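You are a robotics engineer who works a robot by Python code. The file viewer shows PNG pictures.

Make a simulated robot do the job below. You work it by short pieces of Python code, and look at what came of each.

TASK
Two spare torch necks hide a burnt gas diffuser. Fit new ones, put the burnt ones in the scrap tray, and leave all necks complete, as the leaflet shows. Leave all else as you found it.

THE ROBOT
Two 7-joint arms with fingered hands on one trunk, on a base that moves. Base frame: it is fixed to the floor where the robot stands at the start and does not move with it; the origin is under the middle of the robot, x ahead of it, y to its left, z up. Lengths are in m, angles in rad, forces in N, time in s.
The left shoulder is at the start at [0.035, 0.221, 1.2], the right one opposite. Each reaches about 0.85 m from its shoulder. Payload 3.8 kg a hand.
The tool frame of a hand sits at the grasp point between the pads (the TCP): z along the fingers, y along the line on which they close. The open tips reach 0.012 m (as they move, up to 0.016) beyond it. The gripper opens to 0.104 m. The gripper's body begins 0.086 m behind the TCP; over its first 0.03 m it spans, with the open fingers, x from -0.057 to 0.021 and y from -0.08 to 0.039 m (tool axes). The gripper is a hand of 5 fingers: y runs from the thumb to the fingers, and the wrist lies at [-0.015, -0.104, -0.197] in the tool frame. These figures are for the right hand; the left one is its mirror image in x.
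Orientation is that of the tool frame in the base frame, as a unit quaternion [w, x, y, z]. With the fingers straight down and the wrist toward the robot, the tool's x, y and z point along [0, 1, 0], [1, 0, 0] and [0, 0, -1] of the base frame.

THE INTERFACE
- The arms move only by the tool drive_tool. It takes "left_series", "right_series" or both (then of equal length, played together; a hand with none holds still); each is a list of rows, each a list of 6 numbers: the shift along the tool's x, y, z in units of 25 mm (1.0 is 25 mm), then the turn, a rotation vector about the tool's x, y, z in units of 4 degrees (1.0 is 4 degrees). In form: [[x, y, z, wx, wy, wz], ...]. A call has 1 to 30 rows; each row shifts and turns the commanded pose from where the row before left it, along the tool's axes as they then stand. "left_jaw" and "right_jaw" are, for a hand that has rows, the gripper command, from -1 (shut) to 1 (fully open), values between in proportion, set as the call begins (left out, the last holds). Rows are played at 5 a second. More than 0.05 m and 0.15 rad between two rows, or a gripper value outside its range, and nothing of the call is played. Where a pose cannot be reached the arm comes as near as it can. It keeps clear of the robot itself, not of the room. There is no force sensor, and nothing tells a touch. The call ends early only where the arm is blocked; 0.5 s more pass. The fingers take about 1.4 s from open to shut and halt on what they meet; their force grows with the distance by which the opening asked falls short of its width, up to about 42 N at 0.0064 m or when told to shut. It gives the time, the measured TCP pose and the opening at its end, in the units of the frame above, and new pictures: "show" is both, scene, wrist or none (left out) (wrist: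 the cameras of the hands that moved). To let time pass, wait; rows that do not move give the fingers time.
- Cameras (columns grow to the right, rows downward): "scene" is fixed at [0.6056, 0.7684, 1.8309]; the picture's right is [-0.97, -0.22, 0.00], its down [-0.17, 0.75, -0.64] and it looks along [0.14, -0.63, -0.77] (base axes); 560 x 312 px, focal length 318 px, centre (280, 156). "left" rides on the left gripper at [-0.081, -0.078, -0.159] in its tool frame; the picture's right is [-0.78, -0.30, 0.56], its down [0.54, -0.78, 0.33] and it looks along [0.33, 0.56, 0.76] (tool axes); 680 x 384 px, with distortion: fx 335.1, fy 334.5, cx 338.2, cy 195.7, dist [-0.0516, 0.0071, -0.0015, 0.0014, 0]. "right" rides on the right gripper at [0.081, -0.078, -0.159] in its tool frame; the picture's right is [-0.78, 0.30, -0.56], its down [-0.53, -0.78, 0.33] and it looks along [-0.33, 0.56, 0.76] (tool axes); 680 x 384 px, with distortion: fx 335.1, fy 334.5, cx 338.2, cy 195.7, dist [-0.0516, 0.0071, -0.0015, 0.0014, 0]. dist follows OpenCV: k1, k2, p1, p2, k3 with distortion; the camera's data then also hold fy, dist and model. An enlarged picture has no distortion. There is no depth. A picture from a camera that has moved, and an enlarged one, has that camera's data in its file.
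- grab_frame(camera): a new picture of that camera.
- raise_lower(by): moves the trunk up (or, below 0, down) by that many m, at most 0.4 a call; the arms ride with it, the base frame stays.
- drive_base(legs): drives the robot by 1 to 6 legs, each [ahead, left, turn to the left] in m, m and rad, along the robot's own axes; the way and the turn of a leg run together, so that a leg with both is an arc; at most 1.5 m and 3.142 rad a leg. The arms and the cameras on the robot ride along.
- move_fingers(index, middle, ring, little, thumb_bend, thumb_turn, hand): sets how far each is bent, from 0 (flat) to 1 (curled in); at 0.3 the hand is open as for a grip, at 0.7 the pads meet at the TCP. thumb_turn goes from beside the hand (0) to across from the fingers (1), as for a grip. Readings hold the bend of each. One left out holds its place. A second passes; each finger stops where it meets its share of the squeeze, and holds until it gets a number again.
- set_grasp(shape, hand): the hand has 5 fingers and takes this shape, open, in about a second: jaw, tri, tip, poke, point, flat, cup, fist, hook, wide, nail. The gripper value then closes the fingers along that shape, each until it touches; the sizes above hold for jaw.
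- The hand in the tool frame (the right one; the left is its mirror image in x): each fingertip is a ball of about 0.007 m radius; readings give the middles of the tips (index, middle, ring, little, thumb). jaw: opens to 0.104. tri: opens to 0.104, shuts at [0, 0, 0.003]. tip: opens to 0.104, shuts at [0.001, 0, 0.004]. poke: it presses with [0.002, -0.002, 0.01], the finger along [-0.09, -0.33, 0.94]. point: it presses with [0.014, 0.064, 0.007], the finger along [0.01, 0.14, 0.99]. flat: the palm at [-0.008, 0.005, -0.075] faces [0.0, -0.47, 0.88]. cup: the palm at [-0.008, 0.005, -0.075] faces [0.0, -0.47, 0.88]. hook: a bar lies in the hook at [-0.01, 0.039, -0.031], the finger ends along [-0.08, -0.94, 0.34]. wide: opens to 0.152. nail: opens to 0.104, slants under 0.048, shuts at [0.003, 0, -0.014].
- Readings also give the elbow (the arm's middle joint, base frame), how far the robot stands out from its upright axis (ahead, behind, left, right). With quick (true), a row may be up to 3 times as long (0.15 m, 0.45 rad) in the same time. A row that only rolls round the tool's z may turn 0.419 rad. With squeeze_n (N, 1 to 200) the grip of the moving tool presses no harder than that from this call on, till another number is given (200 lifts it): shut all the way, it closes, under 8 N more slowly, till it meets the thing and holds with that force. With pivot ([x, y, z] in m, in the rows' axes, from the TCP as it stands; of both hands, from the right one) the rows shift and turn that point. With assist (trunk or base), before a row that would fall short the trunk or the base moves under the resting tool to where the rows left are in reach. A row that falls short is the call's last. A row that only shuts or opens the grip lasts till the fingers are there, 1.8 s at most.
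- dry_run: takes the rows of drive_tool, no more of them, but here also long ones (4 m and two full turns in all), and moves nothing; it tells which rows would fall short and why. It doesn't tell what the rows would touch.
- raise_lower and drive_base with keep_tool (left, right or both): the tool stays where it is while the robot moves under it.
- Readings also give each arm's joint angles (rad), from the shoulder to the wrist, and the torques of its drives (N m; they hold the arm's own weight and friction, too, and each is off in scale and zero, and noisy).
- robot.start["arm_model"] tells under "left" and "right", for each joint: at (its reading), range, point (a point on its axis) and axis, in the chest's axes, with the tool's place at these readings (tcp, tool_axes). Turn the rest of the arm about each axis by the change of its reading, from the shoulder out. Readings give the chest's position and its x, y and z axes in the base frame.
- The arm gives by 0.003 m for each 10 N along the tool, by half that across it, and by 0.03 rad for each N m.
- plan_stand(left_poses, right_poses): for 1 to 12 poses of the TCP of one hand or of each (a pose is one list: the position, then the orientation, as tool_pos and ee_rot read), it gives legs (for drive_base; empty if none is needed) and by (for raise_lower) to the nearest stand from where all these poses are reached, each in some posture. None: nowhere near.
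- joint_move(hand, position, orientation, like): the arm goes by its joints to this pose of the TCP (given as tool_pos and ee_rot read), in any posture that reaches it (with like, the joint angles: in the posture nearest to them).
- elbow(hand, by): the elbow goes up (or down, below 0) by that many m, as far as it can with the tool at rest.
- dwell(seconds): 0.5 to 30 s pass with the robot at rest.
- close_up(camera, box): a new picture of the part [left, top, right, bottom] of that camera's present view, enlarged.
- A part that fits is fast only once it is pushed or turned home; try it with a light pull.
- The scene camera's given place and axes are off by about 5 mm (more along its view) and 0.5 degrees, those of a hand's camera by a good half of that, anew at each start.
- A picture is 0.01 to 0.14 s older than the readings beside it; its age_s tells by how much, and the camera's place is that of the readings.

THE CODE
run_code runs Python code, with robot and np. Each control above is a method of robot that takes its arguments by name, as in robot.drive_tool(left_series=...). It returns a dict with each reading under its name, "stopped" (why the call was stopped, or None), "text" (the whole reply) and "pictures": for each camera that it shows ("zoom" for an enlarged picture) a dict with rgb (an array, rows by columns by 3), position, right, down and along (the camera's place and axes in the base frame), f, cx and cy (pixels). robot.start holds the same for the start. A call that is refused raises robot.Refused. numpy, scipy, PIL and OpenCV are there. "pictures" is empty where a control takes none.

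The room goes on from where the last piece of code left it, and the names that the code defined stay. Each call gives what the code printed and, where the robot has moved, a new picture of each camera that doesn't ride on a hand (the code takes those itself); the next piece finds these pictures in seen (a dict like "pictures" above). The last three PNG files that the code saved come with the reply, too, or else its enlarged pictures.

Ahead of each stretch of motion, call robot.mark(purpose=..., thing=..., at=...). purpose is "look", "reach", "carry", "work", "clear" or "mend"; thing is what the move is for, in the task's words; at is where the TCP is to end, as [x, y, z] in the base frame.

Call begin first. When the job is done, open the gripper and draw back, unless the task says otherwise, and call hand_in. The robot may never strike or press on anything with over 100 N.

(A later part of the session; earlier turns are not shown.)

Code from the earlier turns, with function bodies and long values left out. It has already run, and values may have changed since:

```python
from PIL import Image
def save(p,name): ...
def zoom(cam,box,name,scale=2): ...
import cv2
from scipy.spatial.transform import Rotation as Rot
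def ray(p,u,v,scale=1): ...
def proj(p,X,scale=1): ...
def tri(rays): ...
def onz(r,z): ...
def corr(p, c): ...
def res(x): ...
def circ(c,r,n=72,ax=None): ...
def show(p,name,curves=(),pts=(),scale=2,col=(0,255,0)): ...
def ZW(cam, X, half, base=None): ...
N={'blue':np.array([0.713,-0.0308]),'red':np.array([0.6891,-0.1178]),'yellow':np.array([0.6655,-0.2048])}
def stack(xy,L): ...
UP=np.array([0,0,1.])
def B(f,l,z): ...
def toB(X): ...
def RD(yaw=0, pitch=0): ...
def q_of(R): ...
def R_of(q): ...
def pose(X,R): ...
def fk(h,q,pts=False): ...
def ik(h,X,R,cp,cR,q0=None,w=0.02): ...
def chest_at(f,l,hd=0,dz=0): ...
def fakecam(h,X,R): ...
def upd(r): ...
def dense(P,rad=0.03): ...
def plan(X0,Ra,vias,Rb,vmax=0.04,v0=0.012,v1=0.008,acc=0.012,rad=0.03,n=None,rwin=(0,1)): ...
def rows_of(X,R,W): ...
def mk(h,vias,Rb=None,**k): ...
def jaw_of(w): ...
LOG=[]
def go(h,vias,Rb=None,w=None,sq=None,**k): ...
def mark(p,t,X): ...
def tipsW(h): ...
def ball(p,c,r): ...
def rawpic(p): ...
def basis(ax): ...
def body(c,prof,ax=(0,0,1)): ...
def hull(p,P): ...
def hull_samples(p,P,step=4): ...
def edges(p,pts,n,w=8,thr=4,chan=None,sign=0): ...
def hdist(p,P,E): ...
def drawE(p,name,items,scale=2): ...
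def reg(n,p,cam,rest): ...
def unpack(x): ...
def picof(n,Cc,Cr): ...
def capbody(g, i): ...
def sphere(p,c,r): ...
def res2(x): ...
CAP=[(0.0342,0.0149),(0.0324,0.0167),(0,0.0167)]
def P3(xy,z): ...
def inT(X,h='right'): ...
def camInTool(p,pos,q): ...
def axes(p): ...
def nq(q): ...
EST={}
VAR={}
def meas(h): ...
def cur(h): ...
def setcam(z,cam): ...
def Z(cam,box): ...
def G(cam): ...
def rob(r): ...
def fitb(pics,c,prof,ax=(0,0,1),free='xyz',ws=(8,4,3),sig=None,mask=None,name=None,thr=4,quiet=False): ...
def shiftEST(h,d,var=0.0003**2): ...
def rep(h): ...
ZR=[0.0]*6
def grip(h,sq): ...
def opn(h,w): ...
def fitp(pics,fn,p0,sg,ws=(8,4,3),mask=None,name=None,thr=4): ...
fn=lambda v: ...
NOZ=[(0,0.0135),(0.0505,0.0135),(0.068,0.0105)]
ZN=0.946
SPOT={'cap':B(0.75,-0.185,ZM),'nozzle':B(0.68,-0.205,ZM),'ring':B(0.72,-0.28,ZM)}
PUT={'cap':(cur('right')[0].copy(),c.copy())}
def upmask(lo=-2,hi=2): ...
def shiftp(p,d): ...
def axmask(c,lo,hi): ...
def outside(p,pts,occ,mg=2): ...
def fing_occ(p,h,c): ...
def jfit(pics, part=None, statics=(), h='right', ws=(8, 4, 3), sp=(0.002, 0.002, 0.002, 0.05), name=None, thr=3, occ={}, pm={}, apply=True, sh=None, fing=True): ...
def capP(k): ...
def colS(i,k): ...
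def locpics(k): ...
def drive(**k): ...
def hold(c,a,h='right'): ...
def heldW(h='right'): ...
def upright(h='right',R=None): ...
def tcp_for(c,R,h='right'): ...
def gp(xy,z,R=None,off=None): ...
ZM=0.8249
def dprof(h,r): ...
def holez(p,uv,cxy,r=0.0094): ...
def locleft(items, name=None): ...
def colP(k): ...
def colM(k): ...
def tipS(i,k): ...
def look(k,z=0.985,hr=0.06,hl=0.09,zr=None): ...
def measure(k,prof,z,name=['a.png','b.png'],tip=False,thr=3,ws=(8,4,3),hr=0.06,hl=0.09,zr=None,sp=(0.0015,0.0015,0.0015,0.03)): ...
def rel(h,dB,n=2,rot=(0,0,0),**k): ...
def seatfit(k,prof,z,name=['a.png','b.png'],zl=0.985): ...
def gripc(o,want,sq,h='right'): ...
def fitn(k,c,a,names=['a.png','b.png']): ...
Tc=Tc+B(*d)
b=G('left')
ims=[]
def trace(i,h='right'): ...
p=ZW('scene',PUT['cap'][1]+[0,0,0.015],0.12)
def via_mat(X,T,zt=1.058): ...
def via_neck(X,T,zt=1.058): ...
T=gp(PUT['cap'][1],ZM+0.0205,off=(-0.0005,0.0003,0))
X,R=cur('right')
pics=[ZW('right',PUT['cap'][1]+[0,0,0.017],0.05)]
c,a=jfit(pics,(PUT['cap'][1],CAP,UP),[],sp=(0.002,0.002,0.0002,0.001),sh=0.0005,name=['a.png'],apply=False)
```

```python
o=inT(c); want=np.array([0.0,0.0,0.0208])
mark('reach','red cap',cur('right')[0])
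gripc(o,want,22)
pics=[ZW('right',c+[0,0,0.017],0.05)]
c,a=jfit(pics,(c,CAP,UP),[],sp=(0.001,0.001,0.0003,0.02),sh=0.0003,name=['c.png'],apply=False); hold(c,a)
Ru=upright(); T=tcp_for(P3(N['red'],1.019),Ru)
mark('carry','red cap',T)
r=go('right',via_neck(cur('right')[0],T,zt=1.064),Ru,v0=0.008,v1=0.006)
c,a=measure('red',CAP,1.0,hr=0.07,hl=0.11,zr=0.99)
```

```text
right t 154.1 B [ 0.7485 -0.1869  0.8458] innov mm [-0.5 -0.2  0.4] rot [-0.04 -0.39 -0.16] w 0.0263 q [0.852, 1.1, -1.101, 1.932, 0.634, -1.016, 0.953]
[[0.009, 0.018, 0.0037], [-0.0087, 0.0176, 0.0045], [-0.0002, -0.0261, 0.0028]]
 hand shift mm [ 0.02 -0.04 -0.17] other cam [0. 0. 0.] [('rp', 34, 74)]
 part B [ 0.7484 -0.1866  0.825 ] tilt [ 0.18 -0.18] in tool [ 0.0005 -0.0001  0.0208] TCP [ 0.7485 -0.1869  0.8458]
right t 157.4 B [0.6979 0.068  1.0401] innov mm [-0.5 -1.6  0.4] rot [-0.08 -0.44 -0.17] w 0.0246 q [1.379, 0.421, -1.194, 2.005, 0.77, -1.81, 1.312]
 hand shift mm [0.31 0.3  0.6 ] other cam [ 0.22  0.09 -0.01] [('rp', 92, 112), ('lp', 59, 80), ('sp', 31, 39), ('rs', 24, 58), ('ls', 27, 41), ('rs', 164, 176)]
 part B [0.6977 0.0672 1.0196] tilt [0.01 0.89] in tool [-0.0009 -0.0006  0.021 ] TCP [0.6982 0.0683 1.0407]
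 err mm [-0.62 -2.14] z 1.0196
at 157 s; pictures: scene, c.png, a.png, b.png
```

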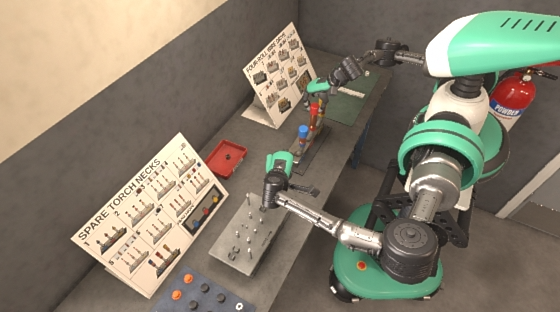

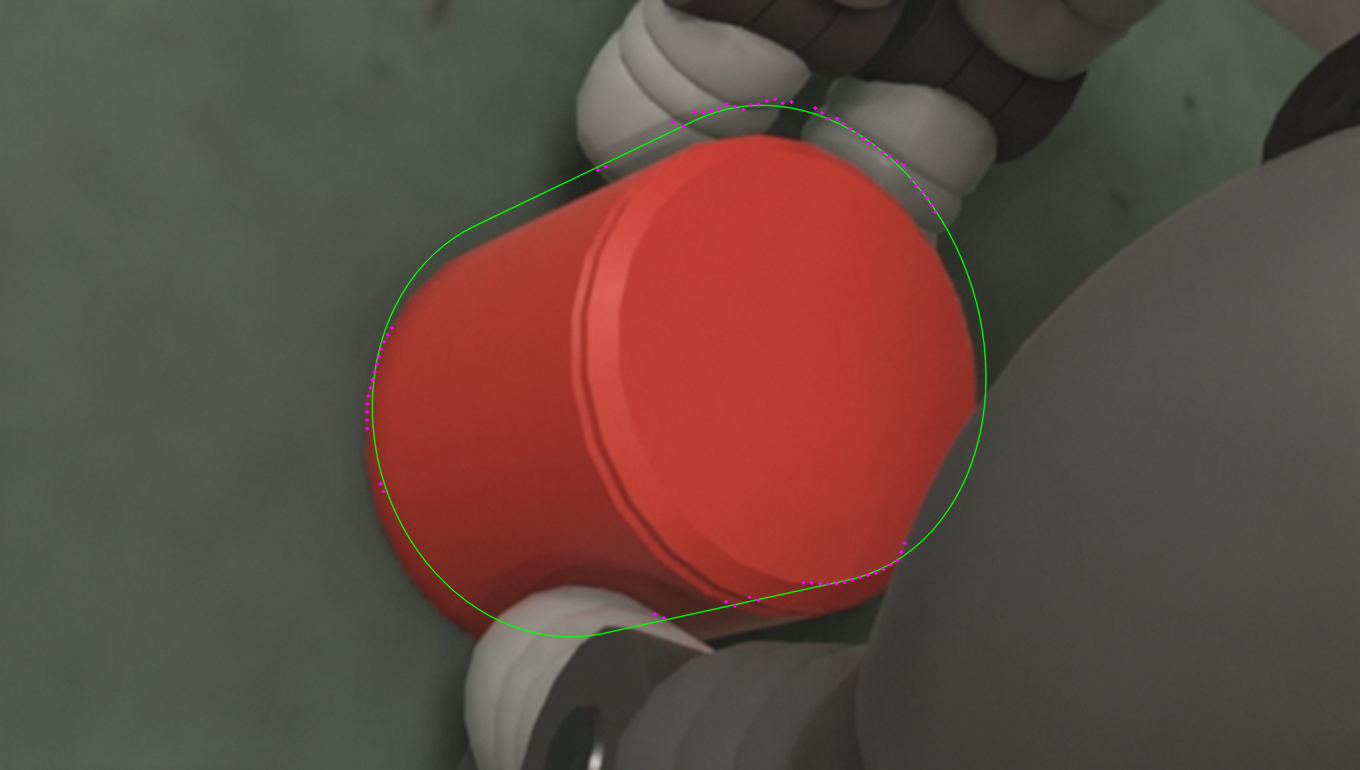

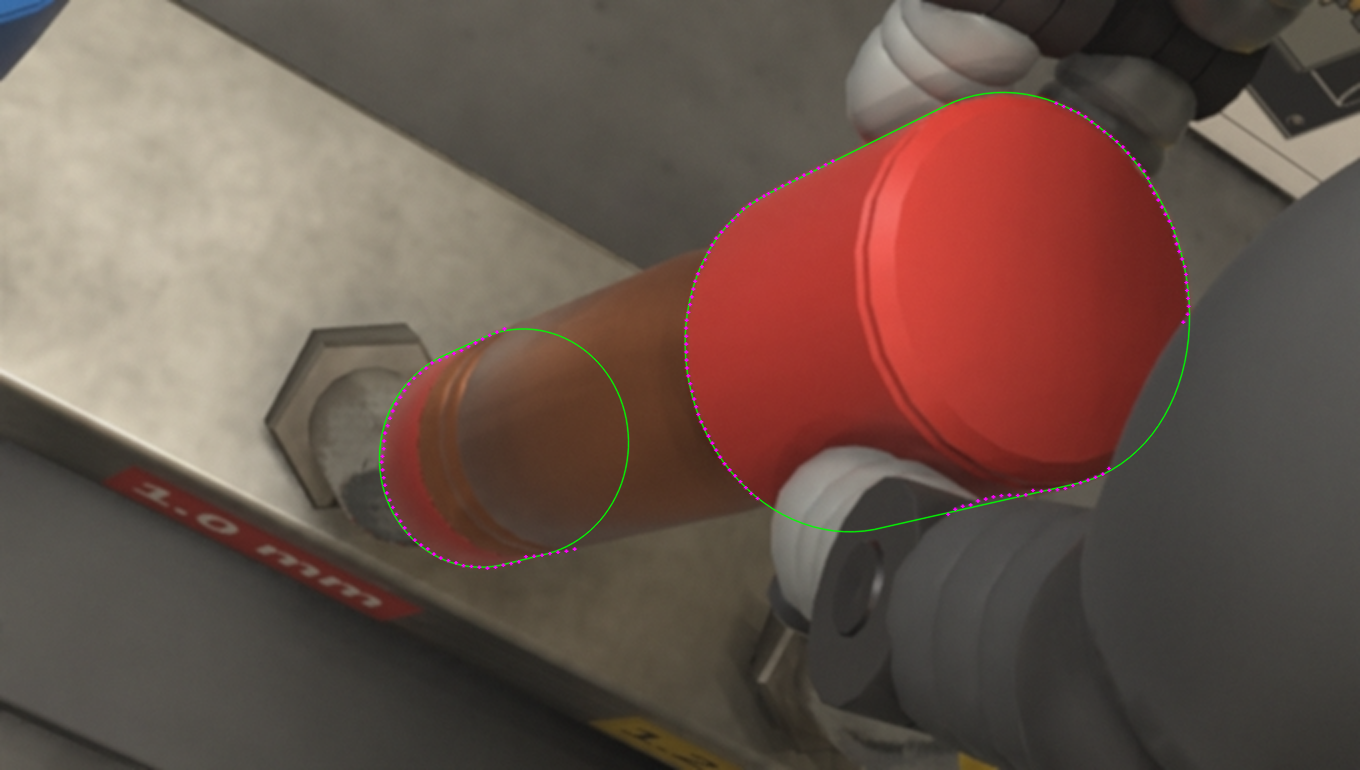

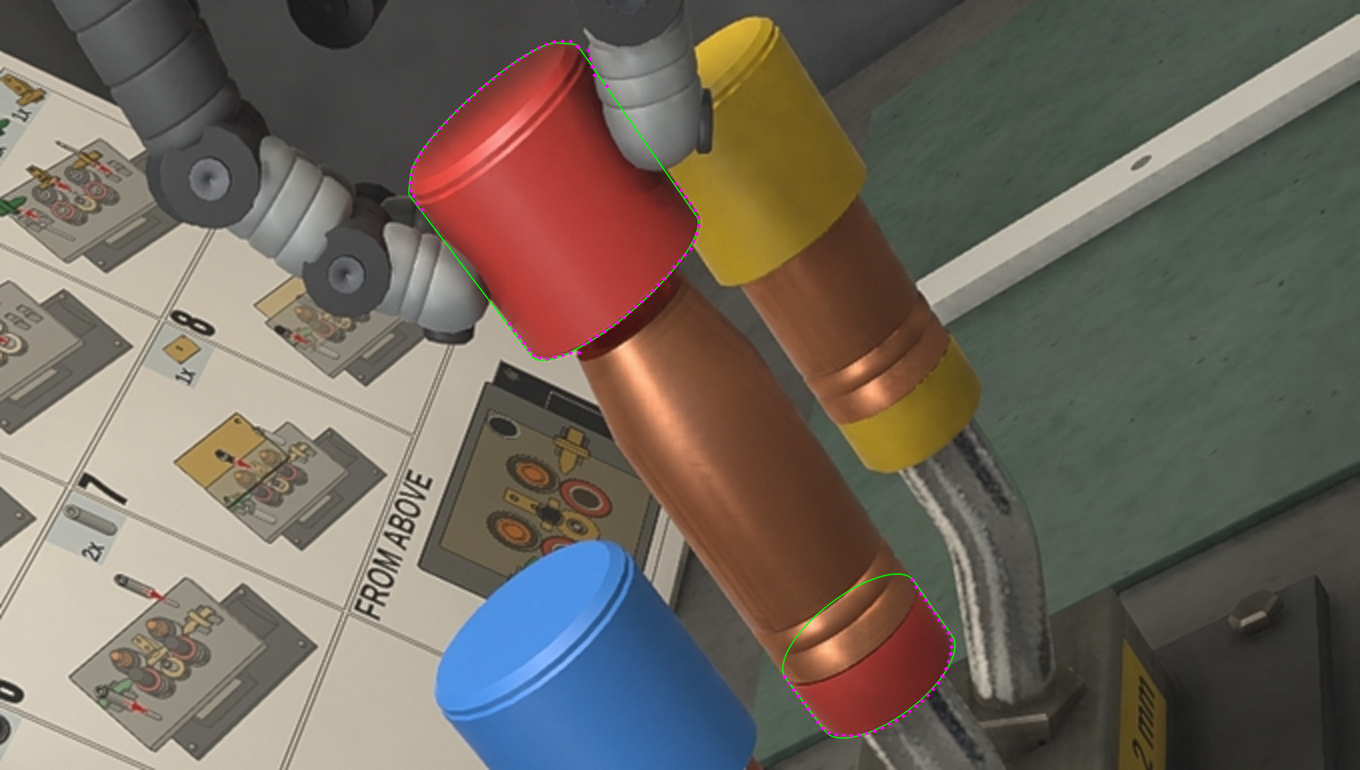

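```python
Ru=upright()
T1=tcp_for(P3(N['red'],1.012)+B(0,-0.0008,0),Ru); T2=tcp_for(P3(N['red'],0.985)+B(0,-0.0005,0),Ru); Tc=tcp_for(P3(N['red'],0.9824-0.005)+B(0,0.0003,0),Ru)
mark('work','red cap',Tc)
r=go('right',[T1,T2,Tc],Ru,vmax=0.008,v0=0.005,v1=0.002,acc=0.002,rad=0.004)
c,a=seatfit('red',CAP,0.9824)
p=ZW('left',P3(N['red'],0.947),0.035); show(p,'c.png')
```

```text
right t 159.2 B [0.6987 0.0705 1.    ] innov mm [-0.2  0.2  4. ] rot [-0.56  0.32 -0.01] w 0.0247 q [1.309, 0.438, -1.246, 2.014, 0.684, -1.74, 1.339]
 hand shift mm [0.1  0.79 2.59] other cam [-0.37 -0.18  0.06] [('rs', 29, 62), ('ls', 27, 42), ('rs', 164, 178)]
 TCP [0.6988 0.0712 1.0026]
 hand shift mm [-0.05 -0.02  0.14] other cam [-0.46 -0.11 -0.15] [('rp', 83, 95), ('lp', 67, 75), ('sp', 36, 38), ('rs', 22, 62), ('ls', 25, 42), ('rs', 166, 179)]
 part B [0.6985 0.0697 0.9826] tilt [-0.75  1.75] in tool [-0.0016 -0.0005  0.0202] TCP [0.6988 0.0712 1.0028]
 err mm [0.2  0.36] cmd [0.6988 0.0704 0.9984] [12.51, 0.29, 6.54, 0.7, -0.11, 0.35, -0.11]
at 159 s; pictures: scene, a.png, b.png, c.png
```

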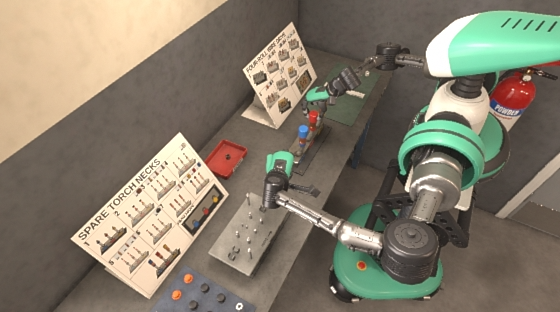

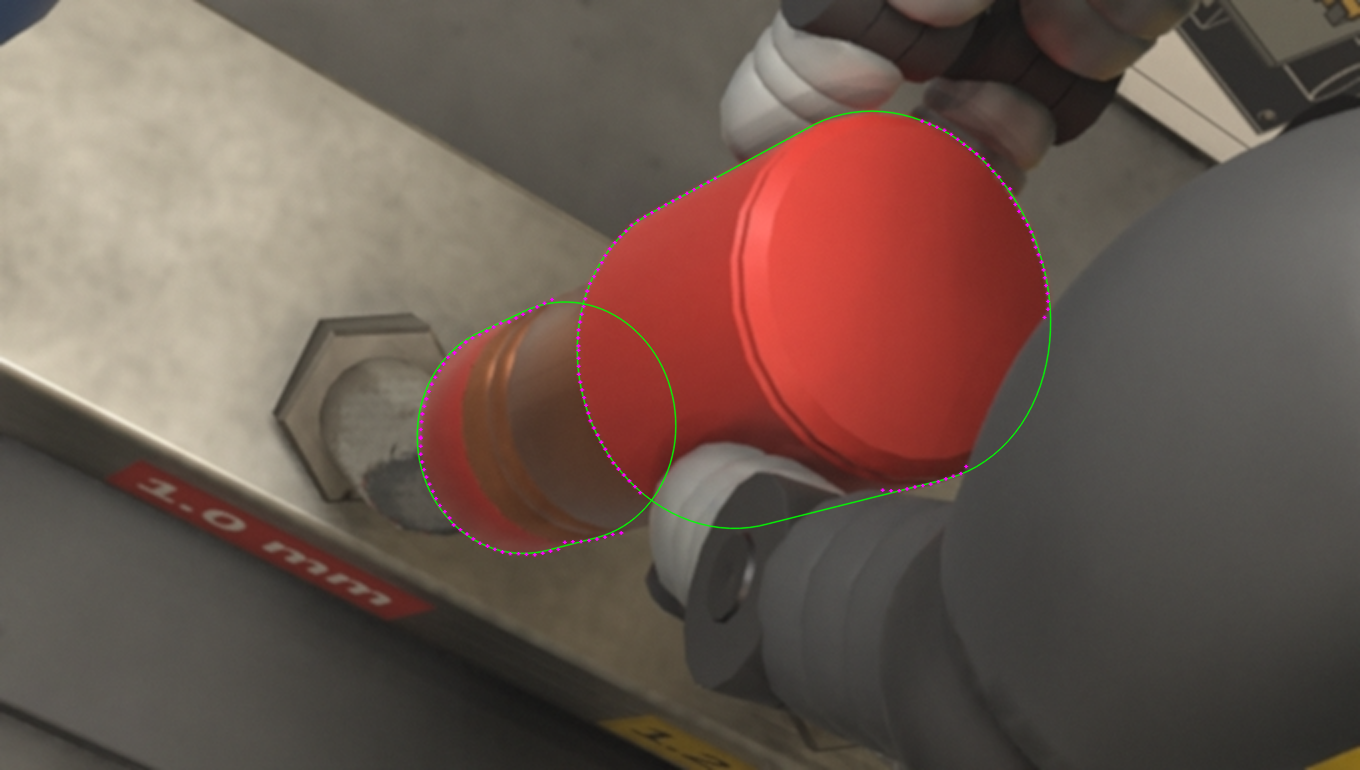

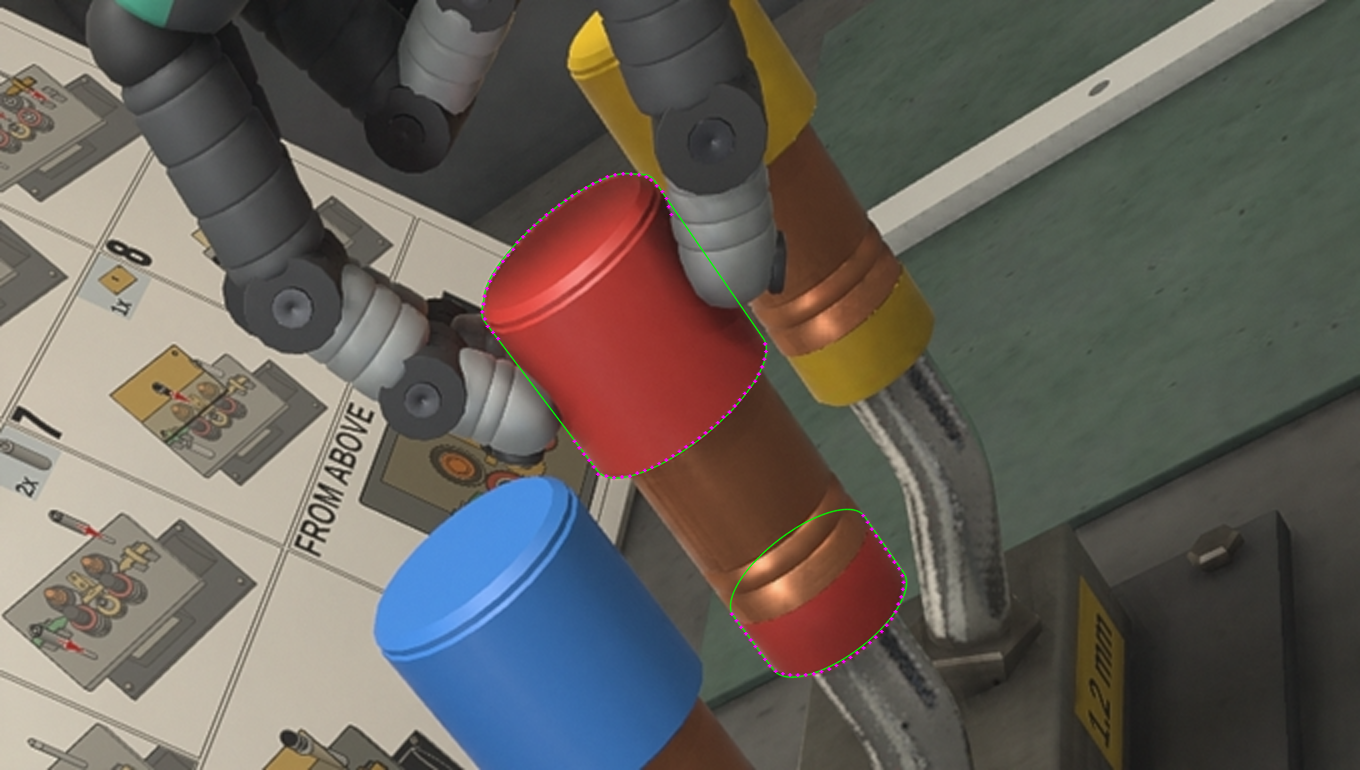

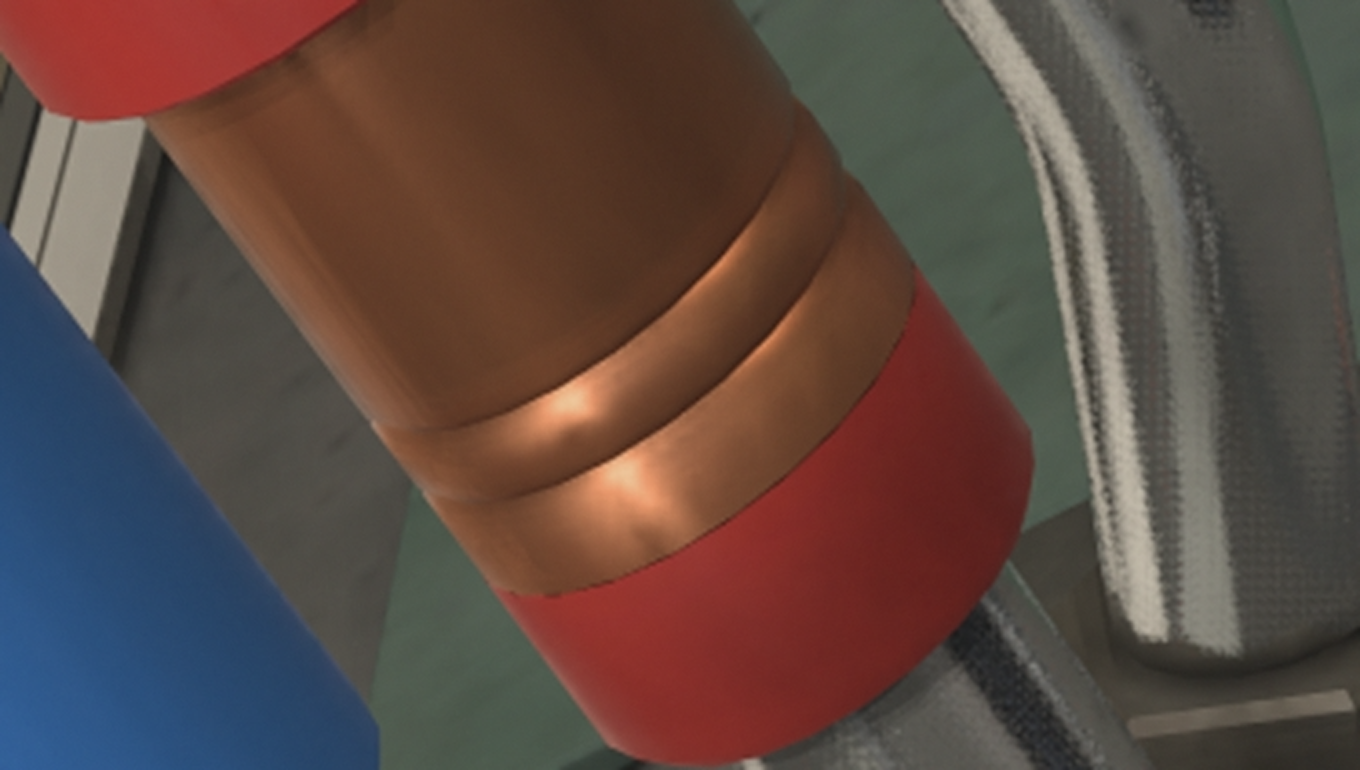

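```python
print(trace(53))
X,R=cur('right'); EST['right']=(Tc.copy(),Ru); VAR['right']=0.001**2
mark('clear','red cap',Tc+[0,0,0.004])
r=rel('right',(0,0,0.004),n=3,right_jaw=jaw_of(0.056))
pics,st,pm=look('red',z=0.985,hr=0.07,hl=0.11)
c,a=jfit(pics,(P3(N['red'],0.9824),CAP,UP),st,pm=pm,name=['a.png',None],sh=0.001,sp=(0.001,0.001,0.0015,0.03),ws=(10,5,3,3))
Xl,Rl=cur('left'); print('left cam',toB(Xl+Rl@np.array([-0.081,-0.078,-0.159])),'left tips',[toB(x) for x in tipsW('left')],'left wrist',toB(Xl+Rl@np.array([0.015,-0.104,-0.197])))
T=gp(N['blue'],1.003,off=(-0.0005,0.0,0)); print('right cam at blue',toB(T+RD()@np.array([0.081,-0.078,-0.159])))
```

```text
[[0.695, -0.018, 1.007], [0.695, -0.017, 1.023], [0.696, -0.007, 1.039], [0.696, 0.018, 1.044], [0.697, 0.045, 1.044], [0.698, 0.065, 1.035], [0.698, 0.071, 1.02], [0.698, 0.071, 1.008], [0.698, 0.071, 1.002]]
right t 160.3 B [0.6989 0.0711 1.0025] innov mm [0.1 0.9 0.1] rot [-0.43  0.44 -0.05] w 0.0491 q [1.309, 0.436, -1.244, 2.012, 0.688, -1.744, 1.337]
 hand shift mm [0.33 0.35 0.37] other cam [-0.03  0.09 -0.22] [('rp', 142, 155), ('lp', 73, 90), ('sp', 52, 55), ('rs', 43, 62), ('ls', 26, 42), ('rs', 170, 181)]
 part B [0.6985 0.0699 0.9824] tilt [-0.88  0.82] in tool [-0.0017 -0.0009  0.0205] TCP [0.6992 0.0714 1.0029]
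left cam [0.5348 0.4635 1.1421] left tips [array([0.6594, 0.337 , 1.0355]), array([0.6748, 0.3432, 1.0351]), array([0.6719, 0.4003, 1.0766]), array([0.6809, 0.4066, 1.0827]), array([0.6506, 0.3863, 1.0153])] left wrist [0.6112 0.5336 1.1665]
right cam at blue [0.6207 0.2411 1.162 ]
at 160 s; pictures: scene, a.png
```

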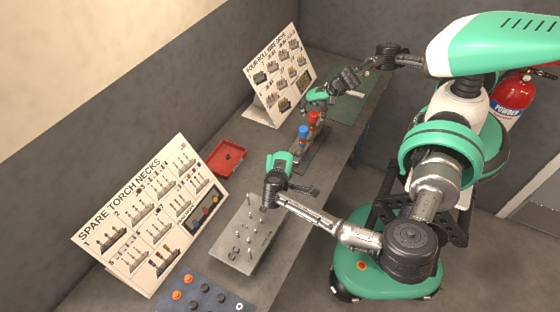

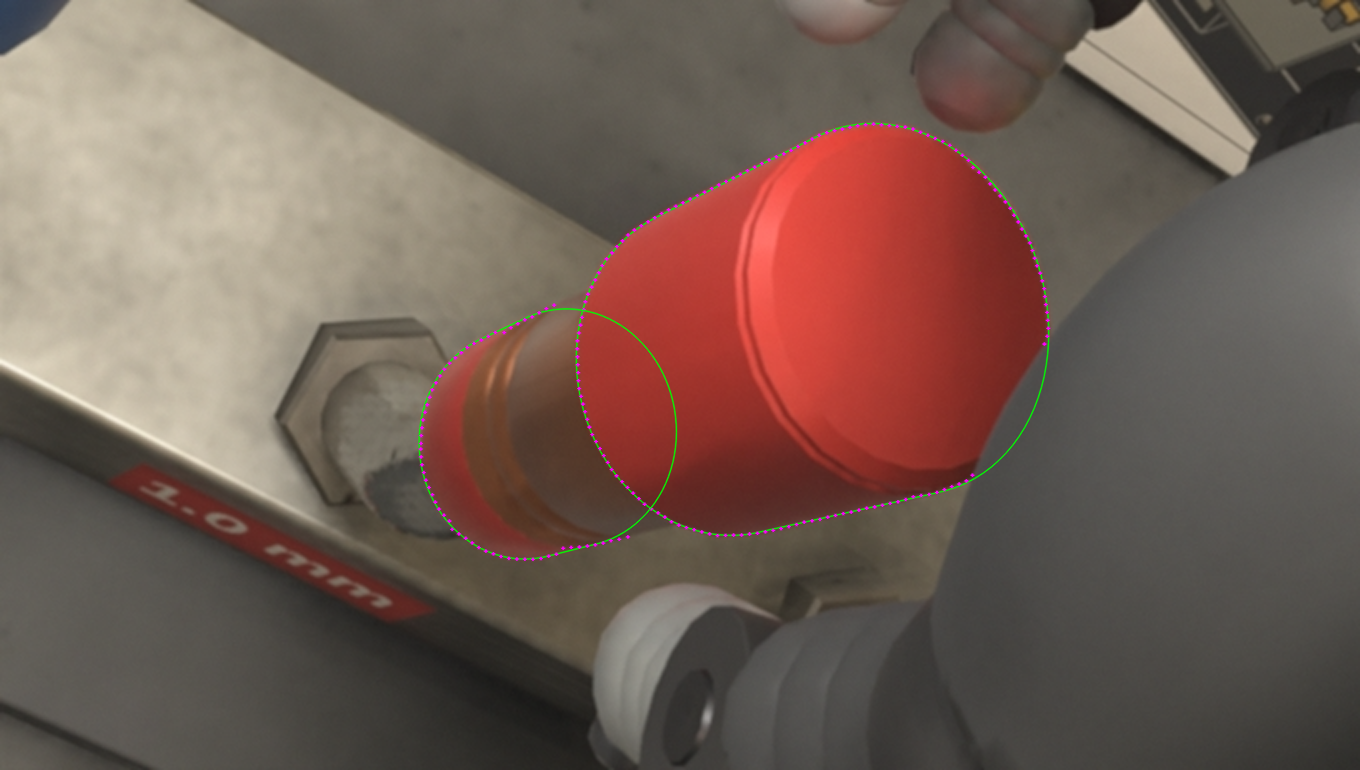

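```python
X,R=cur('right')
T=gp(N['blue'],1.003,off=(-0.0005,0.0,0))
rows=mk('right',[X+[0,0,0.04],T+[0,0,0.04],T],RD(),rad=0.025)
print(robot.dry_run(right_series=rows)['text'][:400])
mark('reach','blue cap',T)
r=drive(right_series=rows)
pics,st,pm=look('blue',z=0.985,hr=0.07,hl=0.11)
c,a=jfit(pics,(P3(N['blue'],0.9824),CAP,UP),st,pm=pm,name=['a.png','b.png'],sh=0.001,sp=(0.0005,0.0005,0.0005,0.01),ws=(10,5,3,3))
```

```text
every row is in reach
right fingertips at the last pose, as now bent (base frame): [[0.751, -0.03, 0.999], [0.747, -0.048, 0.999], [0.703, -0.053, 1.064], [0.698, -0.064, 1.069], [0.681, -0.02, 1.0]]
right t 162.1 B [0.6984 0.1599 1.0034] innov mm [-0.4 -0.2  0.6] rot [-0.1   0.17 -0.13] w 0.0559 q [1.459, 0.166, -1.398, 1.765, 0.75, -1.703, 1.466]
 hand shift mm [0.16 0.78 0.57] other cam [ 0.13  0.17 -0.08] [('rp', 148, 160), ('lp', 102, 107), ('sp', 54, 54), ('rs', 52, 60), ('ls', 32, 42)]
 part B [0.6985 0.1599 0.9826] tilt [-0.24  0.28] in tool [-0.0009 -0.0001  0.0214] TCP [0.6986 0.1607 1.0039]
at 162 s; pictures: scene, a.png, b.png
```

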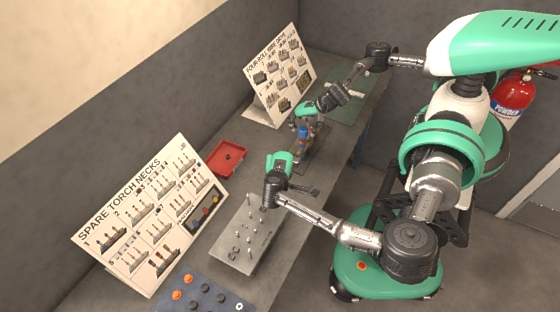

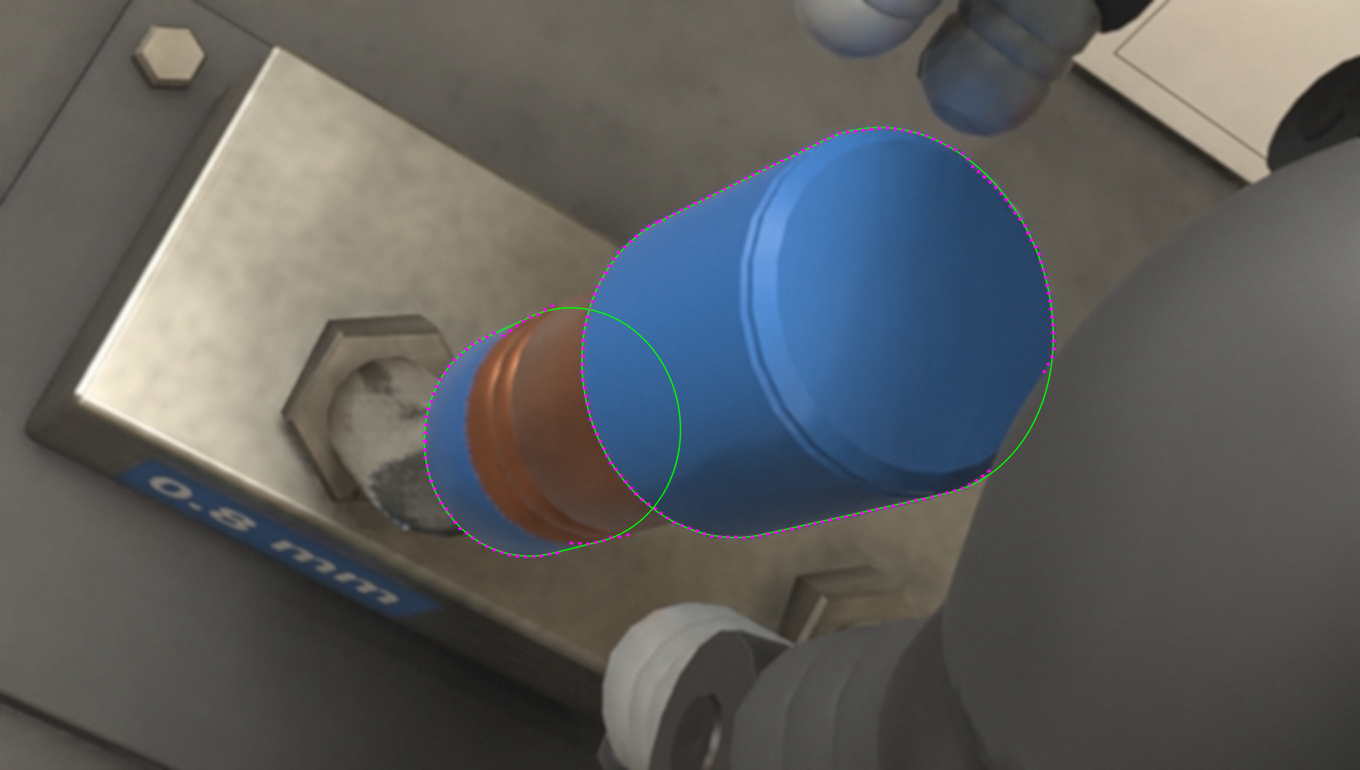

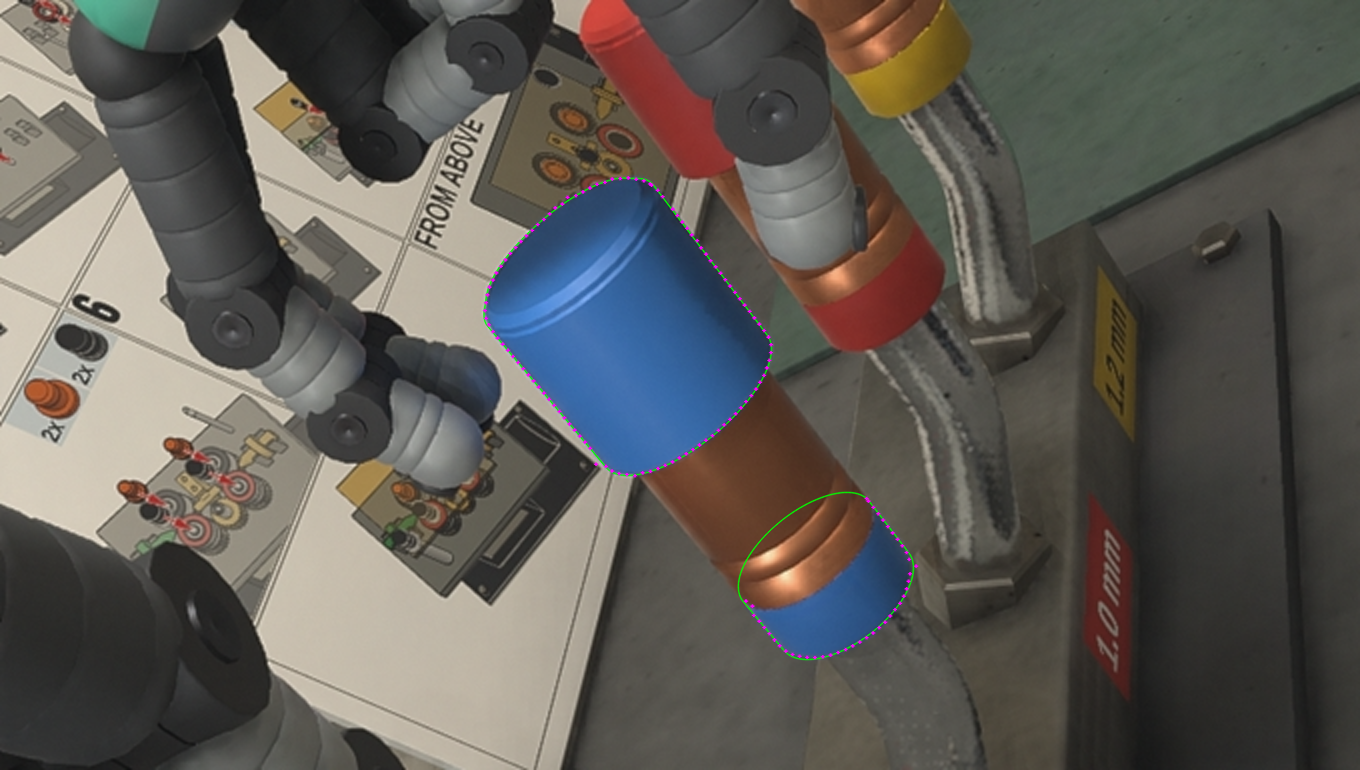

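```python
mark('reach','blue cap',cur('right')[0])
r=grip('right',20)
c0=c.copy()
pics,st,pm=look('blue',z=0.985,hr=0.07,hl=0.11)
c,a=jfit(pics,(c,CAP,a),st,pm=pm,name=None,sh=0.0005,sp=(0.0007,0.0007,0.0005,0.02),ws=(10,5,3,3)); hold(c,a)
X,R=cur('right'); Ru=upright()
T=tcp_for(P3(SPOT['cap'],ZM+0.0008),Ru); x=toB(X); t=toB(T)
mark('carry','blue cap',T)
r=go('right',[B(x[0],x[1],1.07),B(0.715,-0.03,1.066),B(0.738,t[1]+0.03,1.058),B(t[0],t[1],0.95),T],Ru,v0=0.006,v1=0.004,acc=0.01,rad=0.025)
c,a=heldW()
pics=[ZW('right',c+[0,0,0.017],0.05),ZW('scene',c+[0,0,0.017],0.12)]
c,a=jfit(pics,(c,CAP,a),[],sp=(0.0015,0.0015,0.0015,0.03),sh=0.0006,name=['a.png','b.png'],ws=(14,8,4,3),apply=False)
```

```text
right t 164.2 B [0.6985 0.1604 1.0039] innov mm [-0.4 -0.9 -0.3] rot [-0.1   0.18 -0.14] w 0.0254 q [1.459, 0.166, -1.398, 1.765, 0.75, -1.702, 1.466]
[[0.0091, 0.0183, 0.0036], [-0.0083, 0.0185, 0.0045], [-0.0005, -0.0221, 0.003]]
 hand shift mm [-0.01  0.33  0.1 ] other cam [ 0.1   0.13 -0.03] [('rp', 116, 129), ('lp', 72, 78), ('sp', 40, 40), ('rs', 52, 60), ('ls', 33, 42)]
 part B [0.6985 0.1596 0.9829] tilt [0.12 0.19] in tool [-0.0013 -0.0001  0.0211] TCP [0.6985 0.1608 1.004 ]
!! large deviation right [-0.0039 -0.0012 -0.0001]
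right t 168.3 B [ 0.7466 -0.1861  0.8467] innov mm [-3.4 -2.2 -0.1] rot [0.2  0.15 0.26] w 0.0254 q [1.079, 1.138, -1.365, 1.939, 0.667, -0.963, 1.056]
 hand shift mm [-0.25  0.17 -0.31] other cam [0. 0. 0.] [('rp', 109, 121), ('sp', 15, 25)]
 part B [ 0.7457 -0.1875  0.8257] tilt [-0.3  0.6] in tool [-0.0014 -0.0007  0.021 ] TCP [ 0.7466 -0.1861  0.8467]
at 168 s; pictures: scene, a.png, b.png
```

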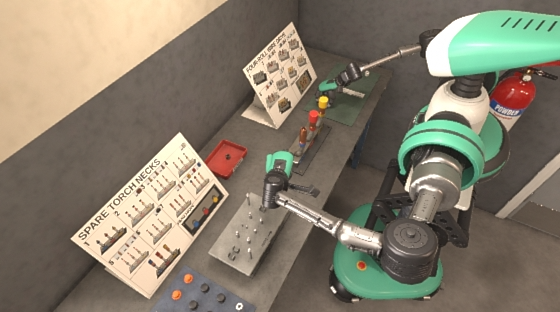

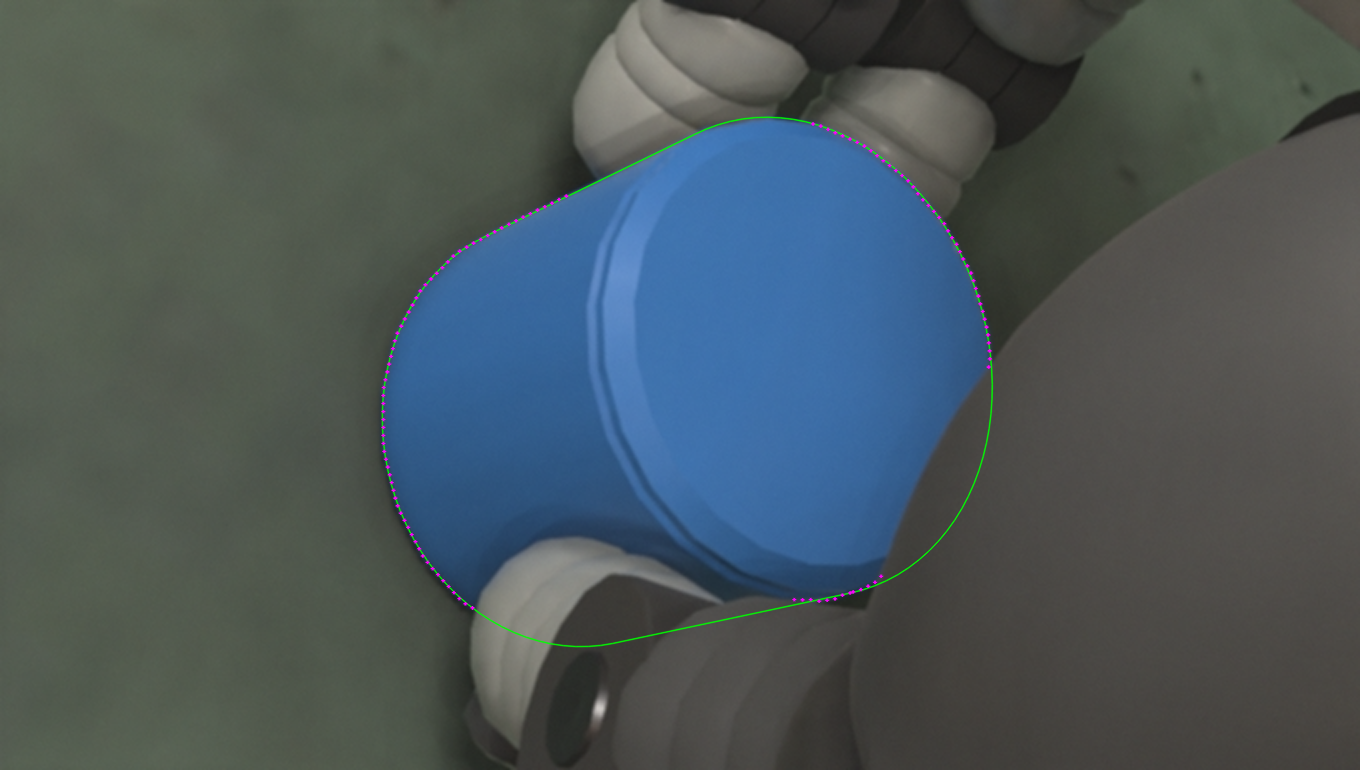

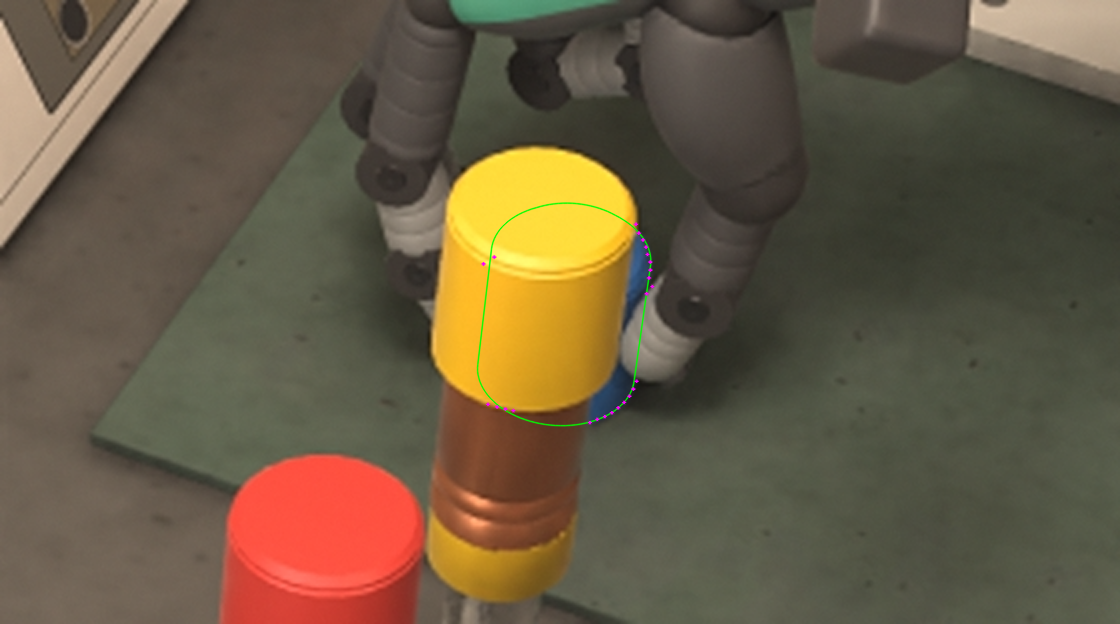

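```python
mark('clear','blue cap',cur('right')[0])
r=drive(right_series=[[0,0,0.04,0,0,0],ZR,ZR,ZR],right_jaw=jaw_of(0.05))
pics=[ZW('right',c+[0,0,0.017],0.05)]
c,a=jfit(pics,(P3(c,ZM),CAP,UP),[],sp=(0.0015,0.0015,0.0001,0.001),sh=0.0005,name=['c.png'],ws=(14,8,4,3),apply=False)
PUT['cap']=(cur('right')[0].copy(),c.copy())
T=gp(N['blue'],0.990,off=(-0.0005,0.0,0))
mark('reach','blue nozzle',T)
r=go('right',via_neck(cur('right')[0],T,zt=1.056),RD(),v1=0.006)
pics,st,pm=look('blue',z=0.985,hr=0.07,hl=0.11)
c,a=jfit(pics,(P3(N['blue'],ZN),NOZ,UP),st,pm=pm,name=['a.png','b.png'],sh=0.0015,sp=(0.0003,0.0003,0.0005,0.005),ws=(14,8,4,3))
```

```text
right t 170.2 B [ 0.7466 -0.1863  0.8451] innov mm [ 0.1 -0.5 -1.1] rot [0.18 0.15 0.33] w 0.0501 q [1.075, 1.134, -1.367, 1.934, 0.663, -0.962, 1.056]
 hand shift mm [-0.01  0.03 -0.47] other cam [0. 0. 0.] [('rp', 125, 195)]
 part B [ 0.7459 -0.1877  0.8249] tilt [-0.01  0.  ] in tool [-0.0014 -0.0007  0.0202] TCP [ 0.7466 -0.1863  0.8451]
right t 174.0 B [0.6979 0.16   0.9908] innov mm [-1.2 -0.1  1.2] rot [-0.12  0.19  0.08] w 0.0501 q [1.477, 0.171, -1.44, 1.765, 0.761, -1.676, 1.494]
 hand shift mm [0.42 0.74 1.33] other cam [ 0.11  0.17 -0.09] [('rp', 155, 169), ('lp', 122, 138), ('sp', 57, 61), ('rs', 42, 45), ('ls', 29, 37)]
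 part B [0.6986 0.1597 0.946 ] tilt [-0.36 -0.12] in tool [-0.0012  0.0002  0.0462] TCP [0.6983 0.1607 0.9922]
at 174 s; pictures: scene, c.png, a.png, b.png
```

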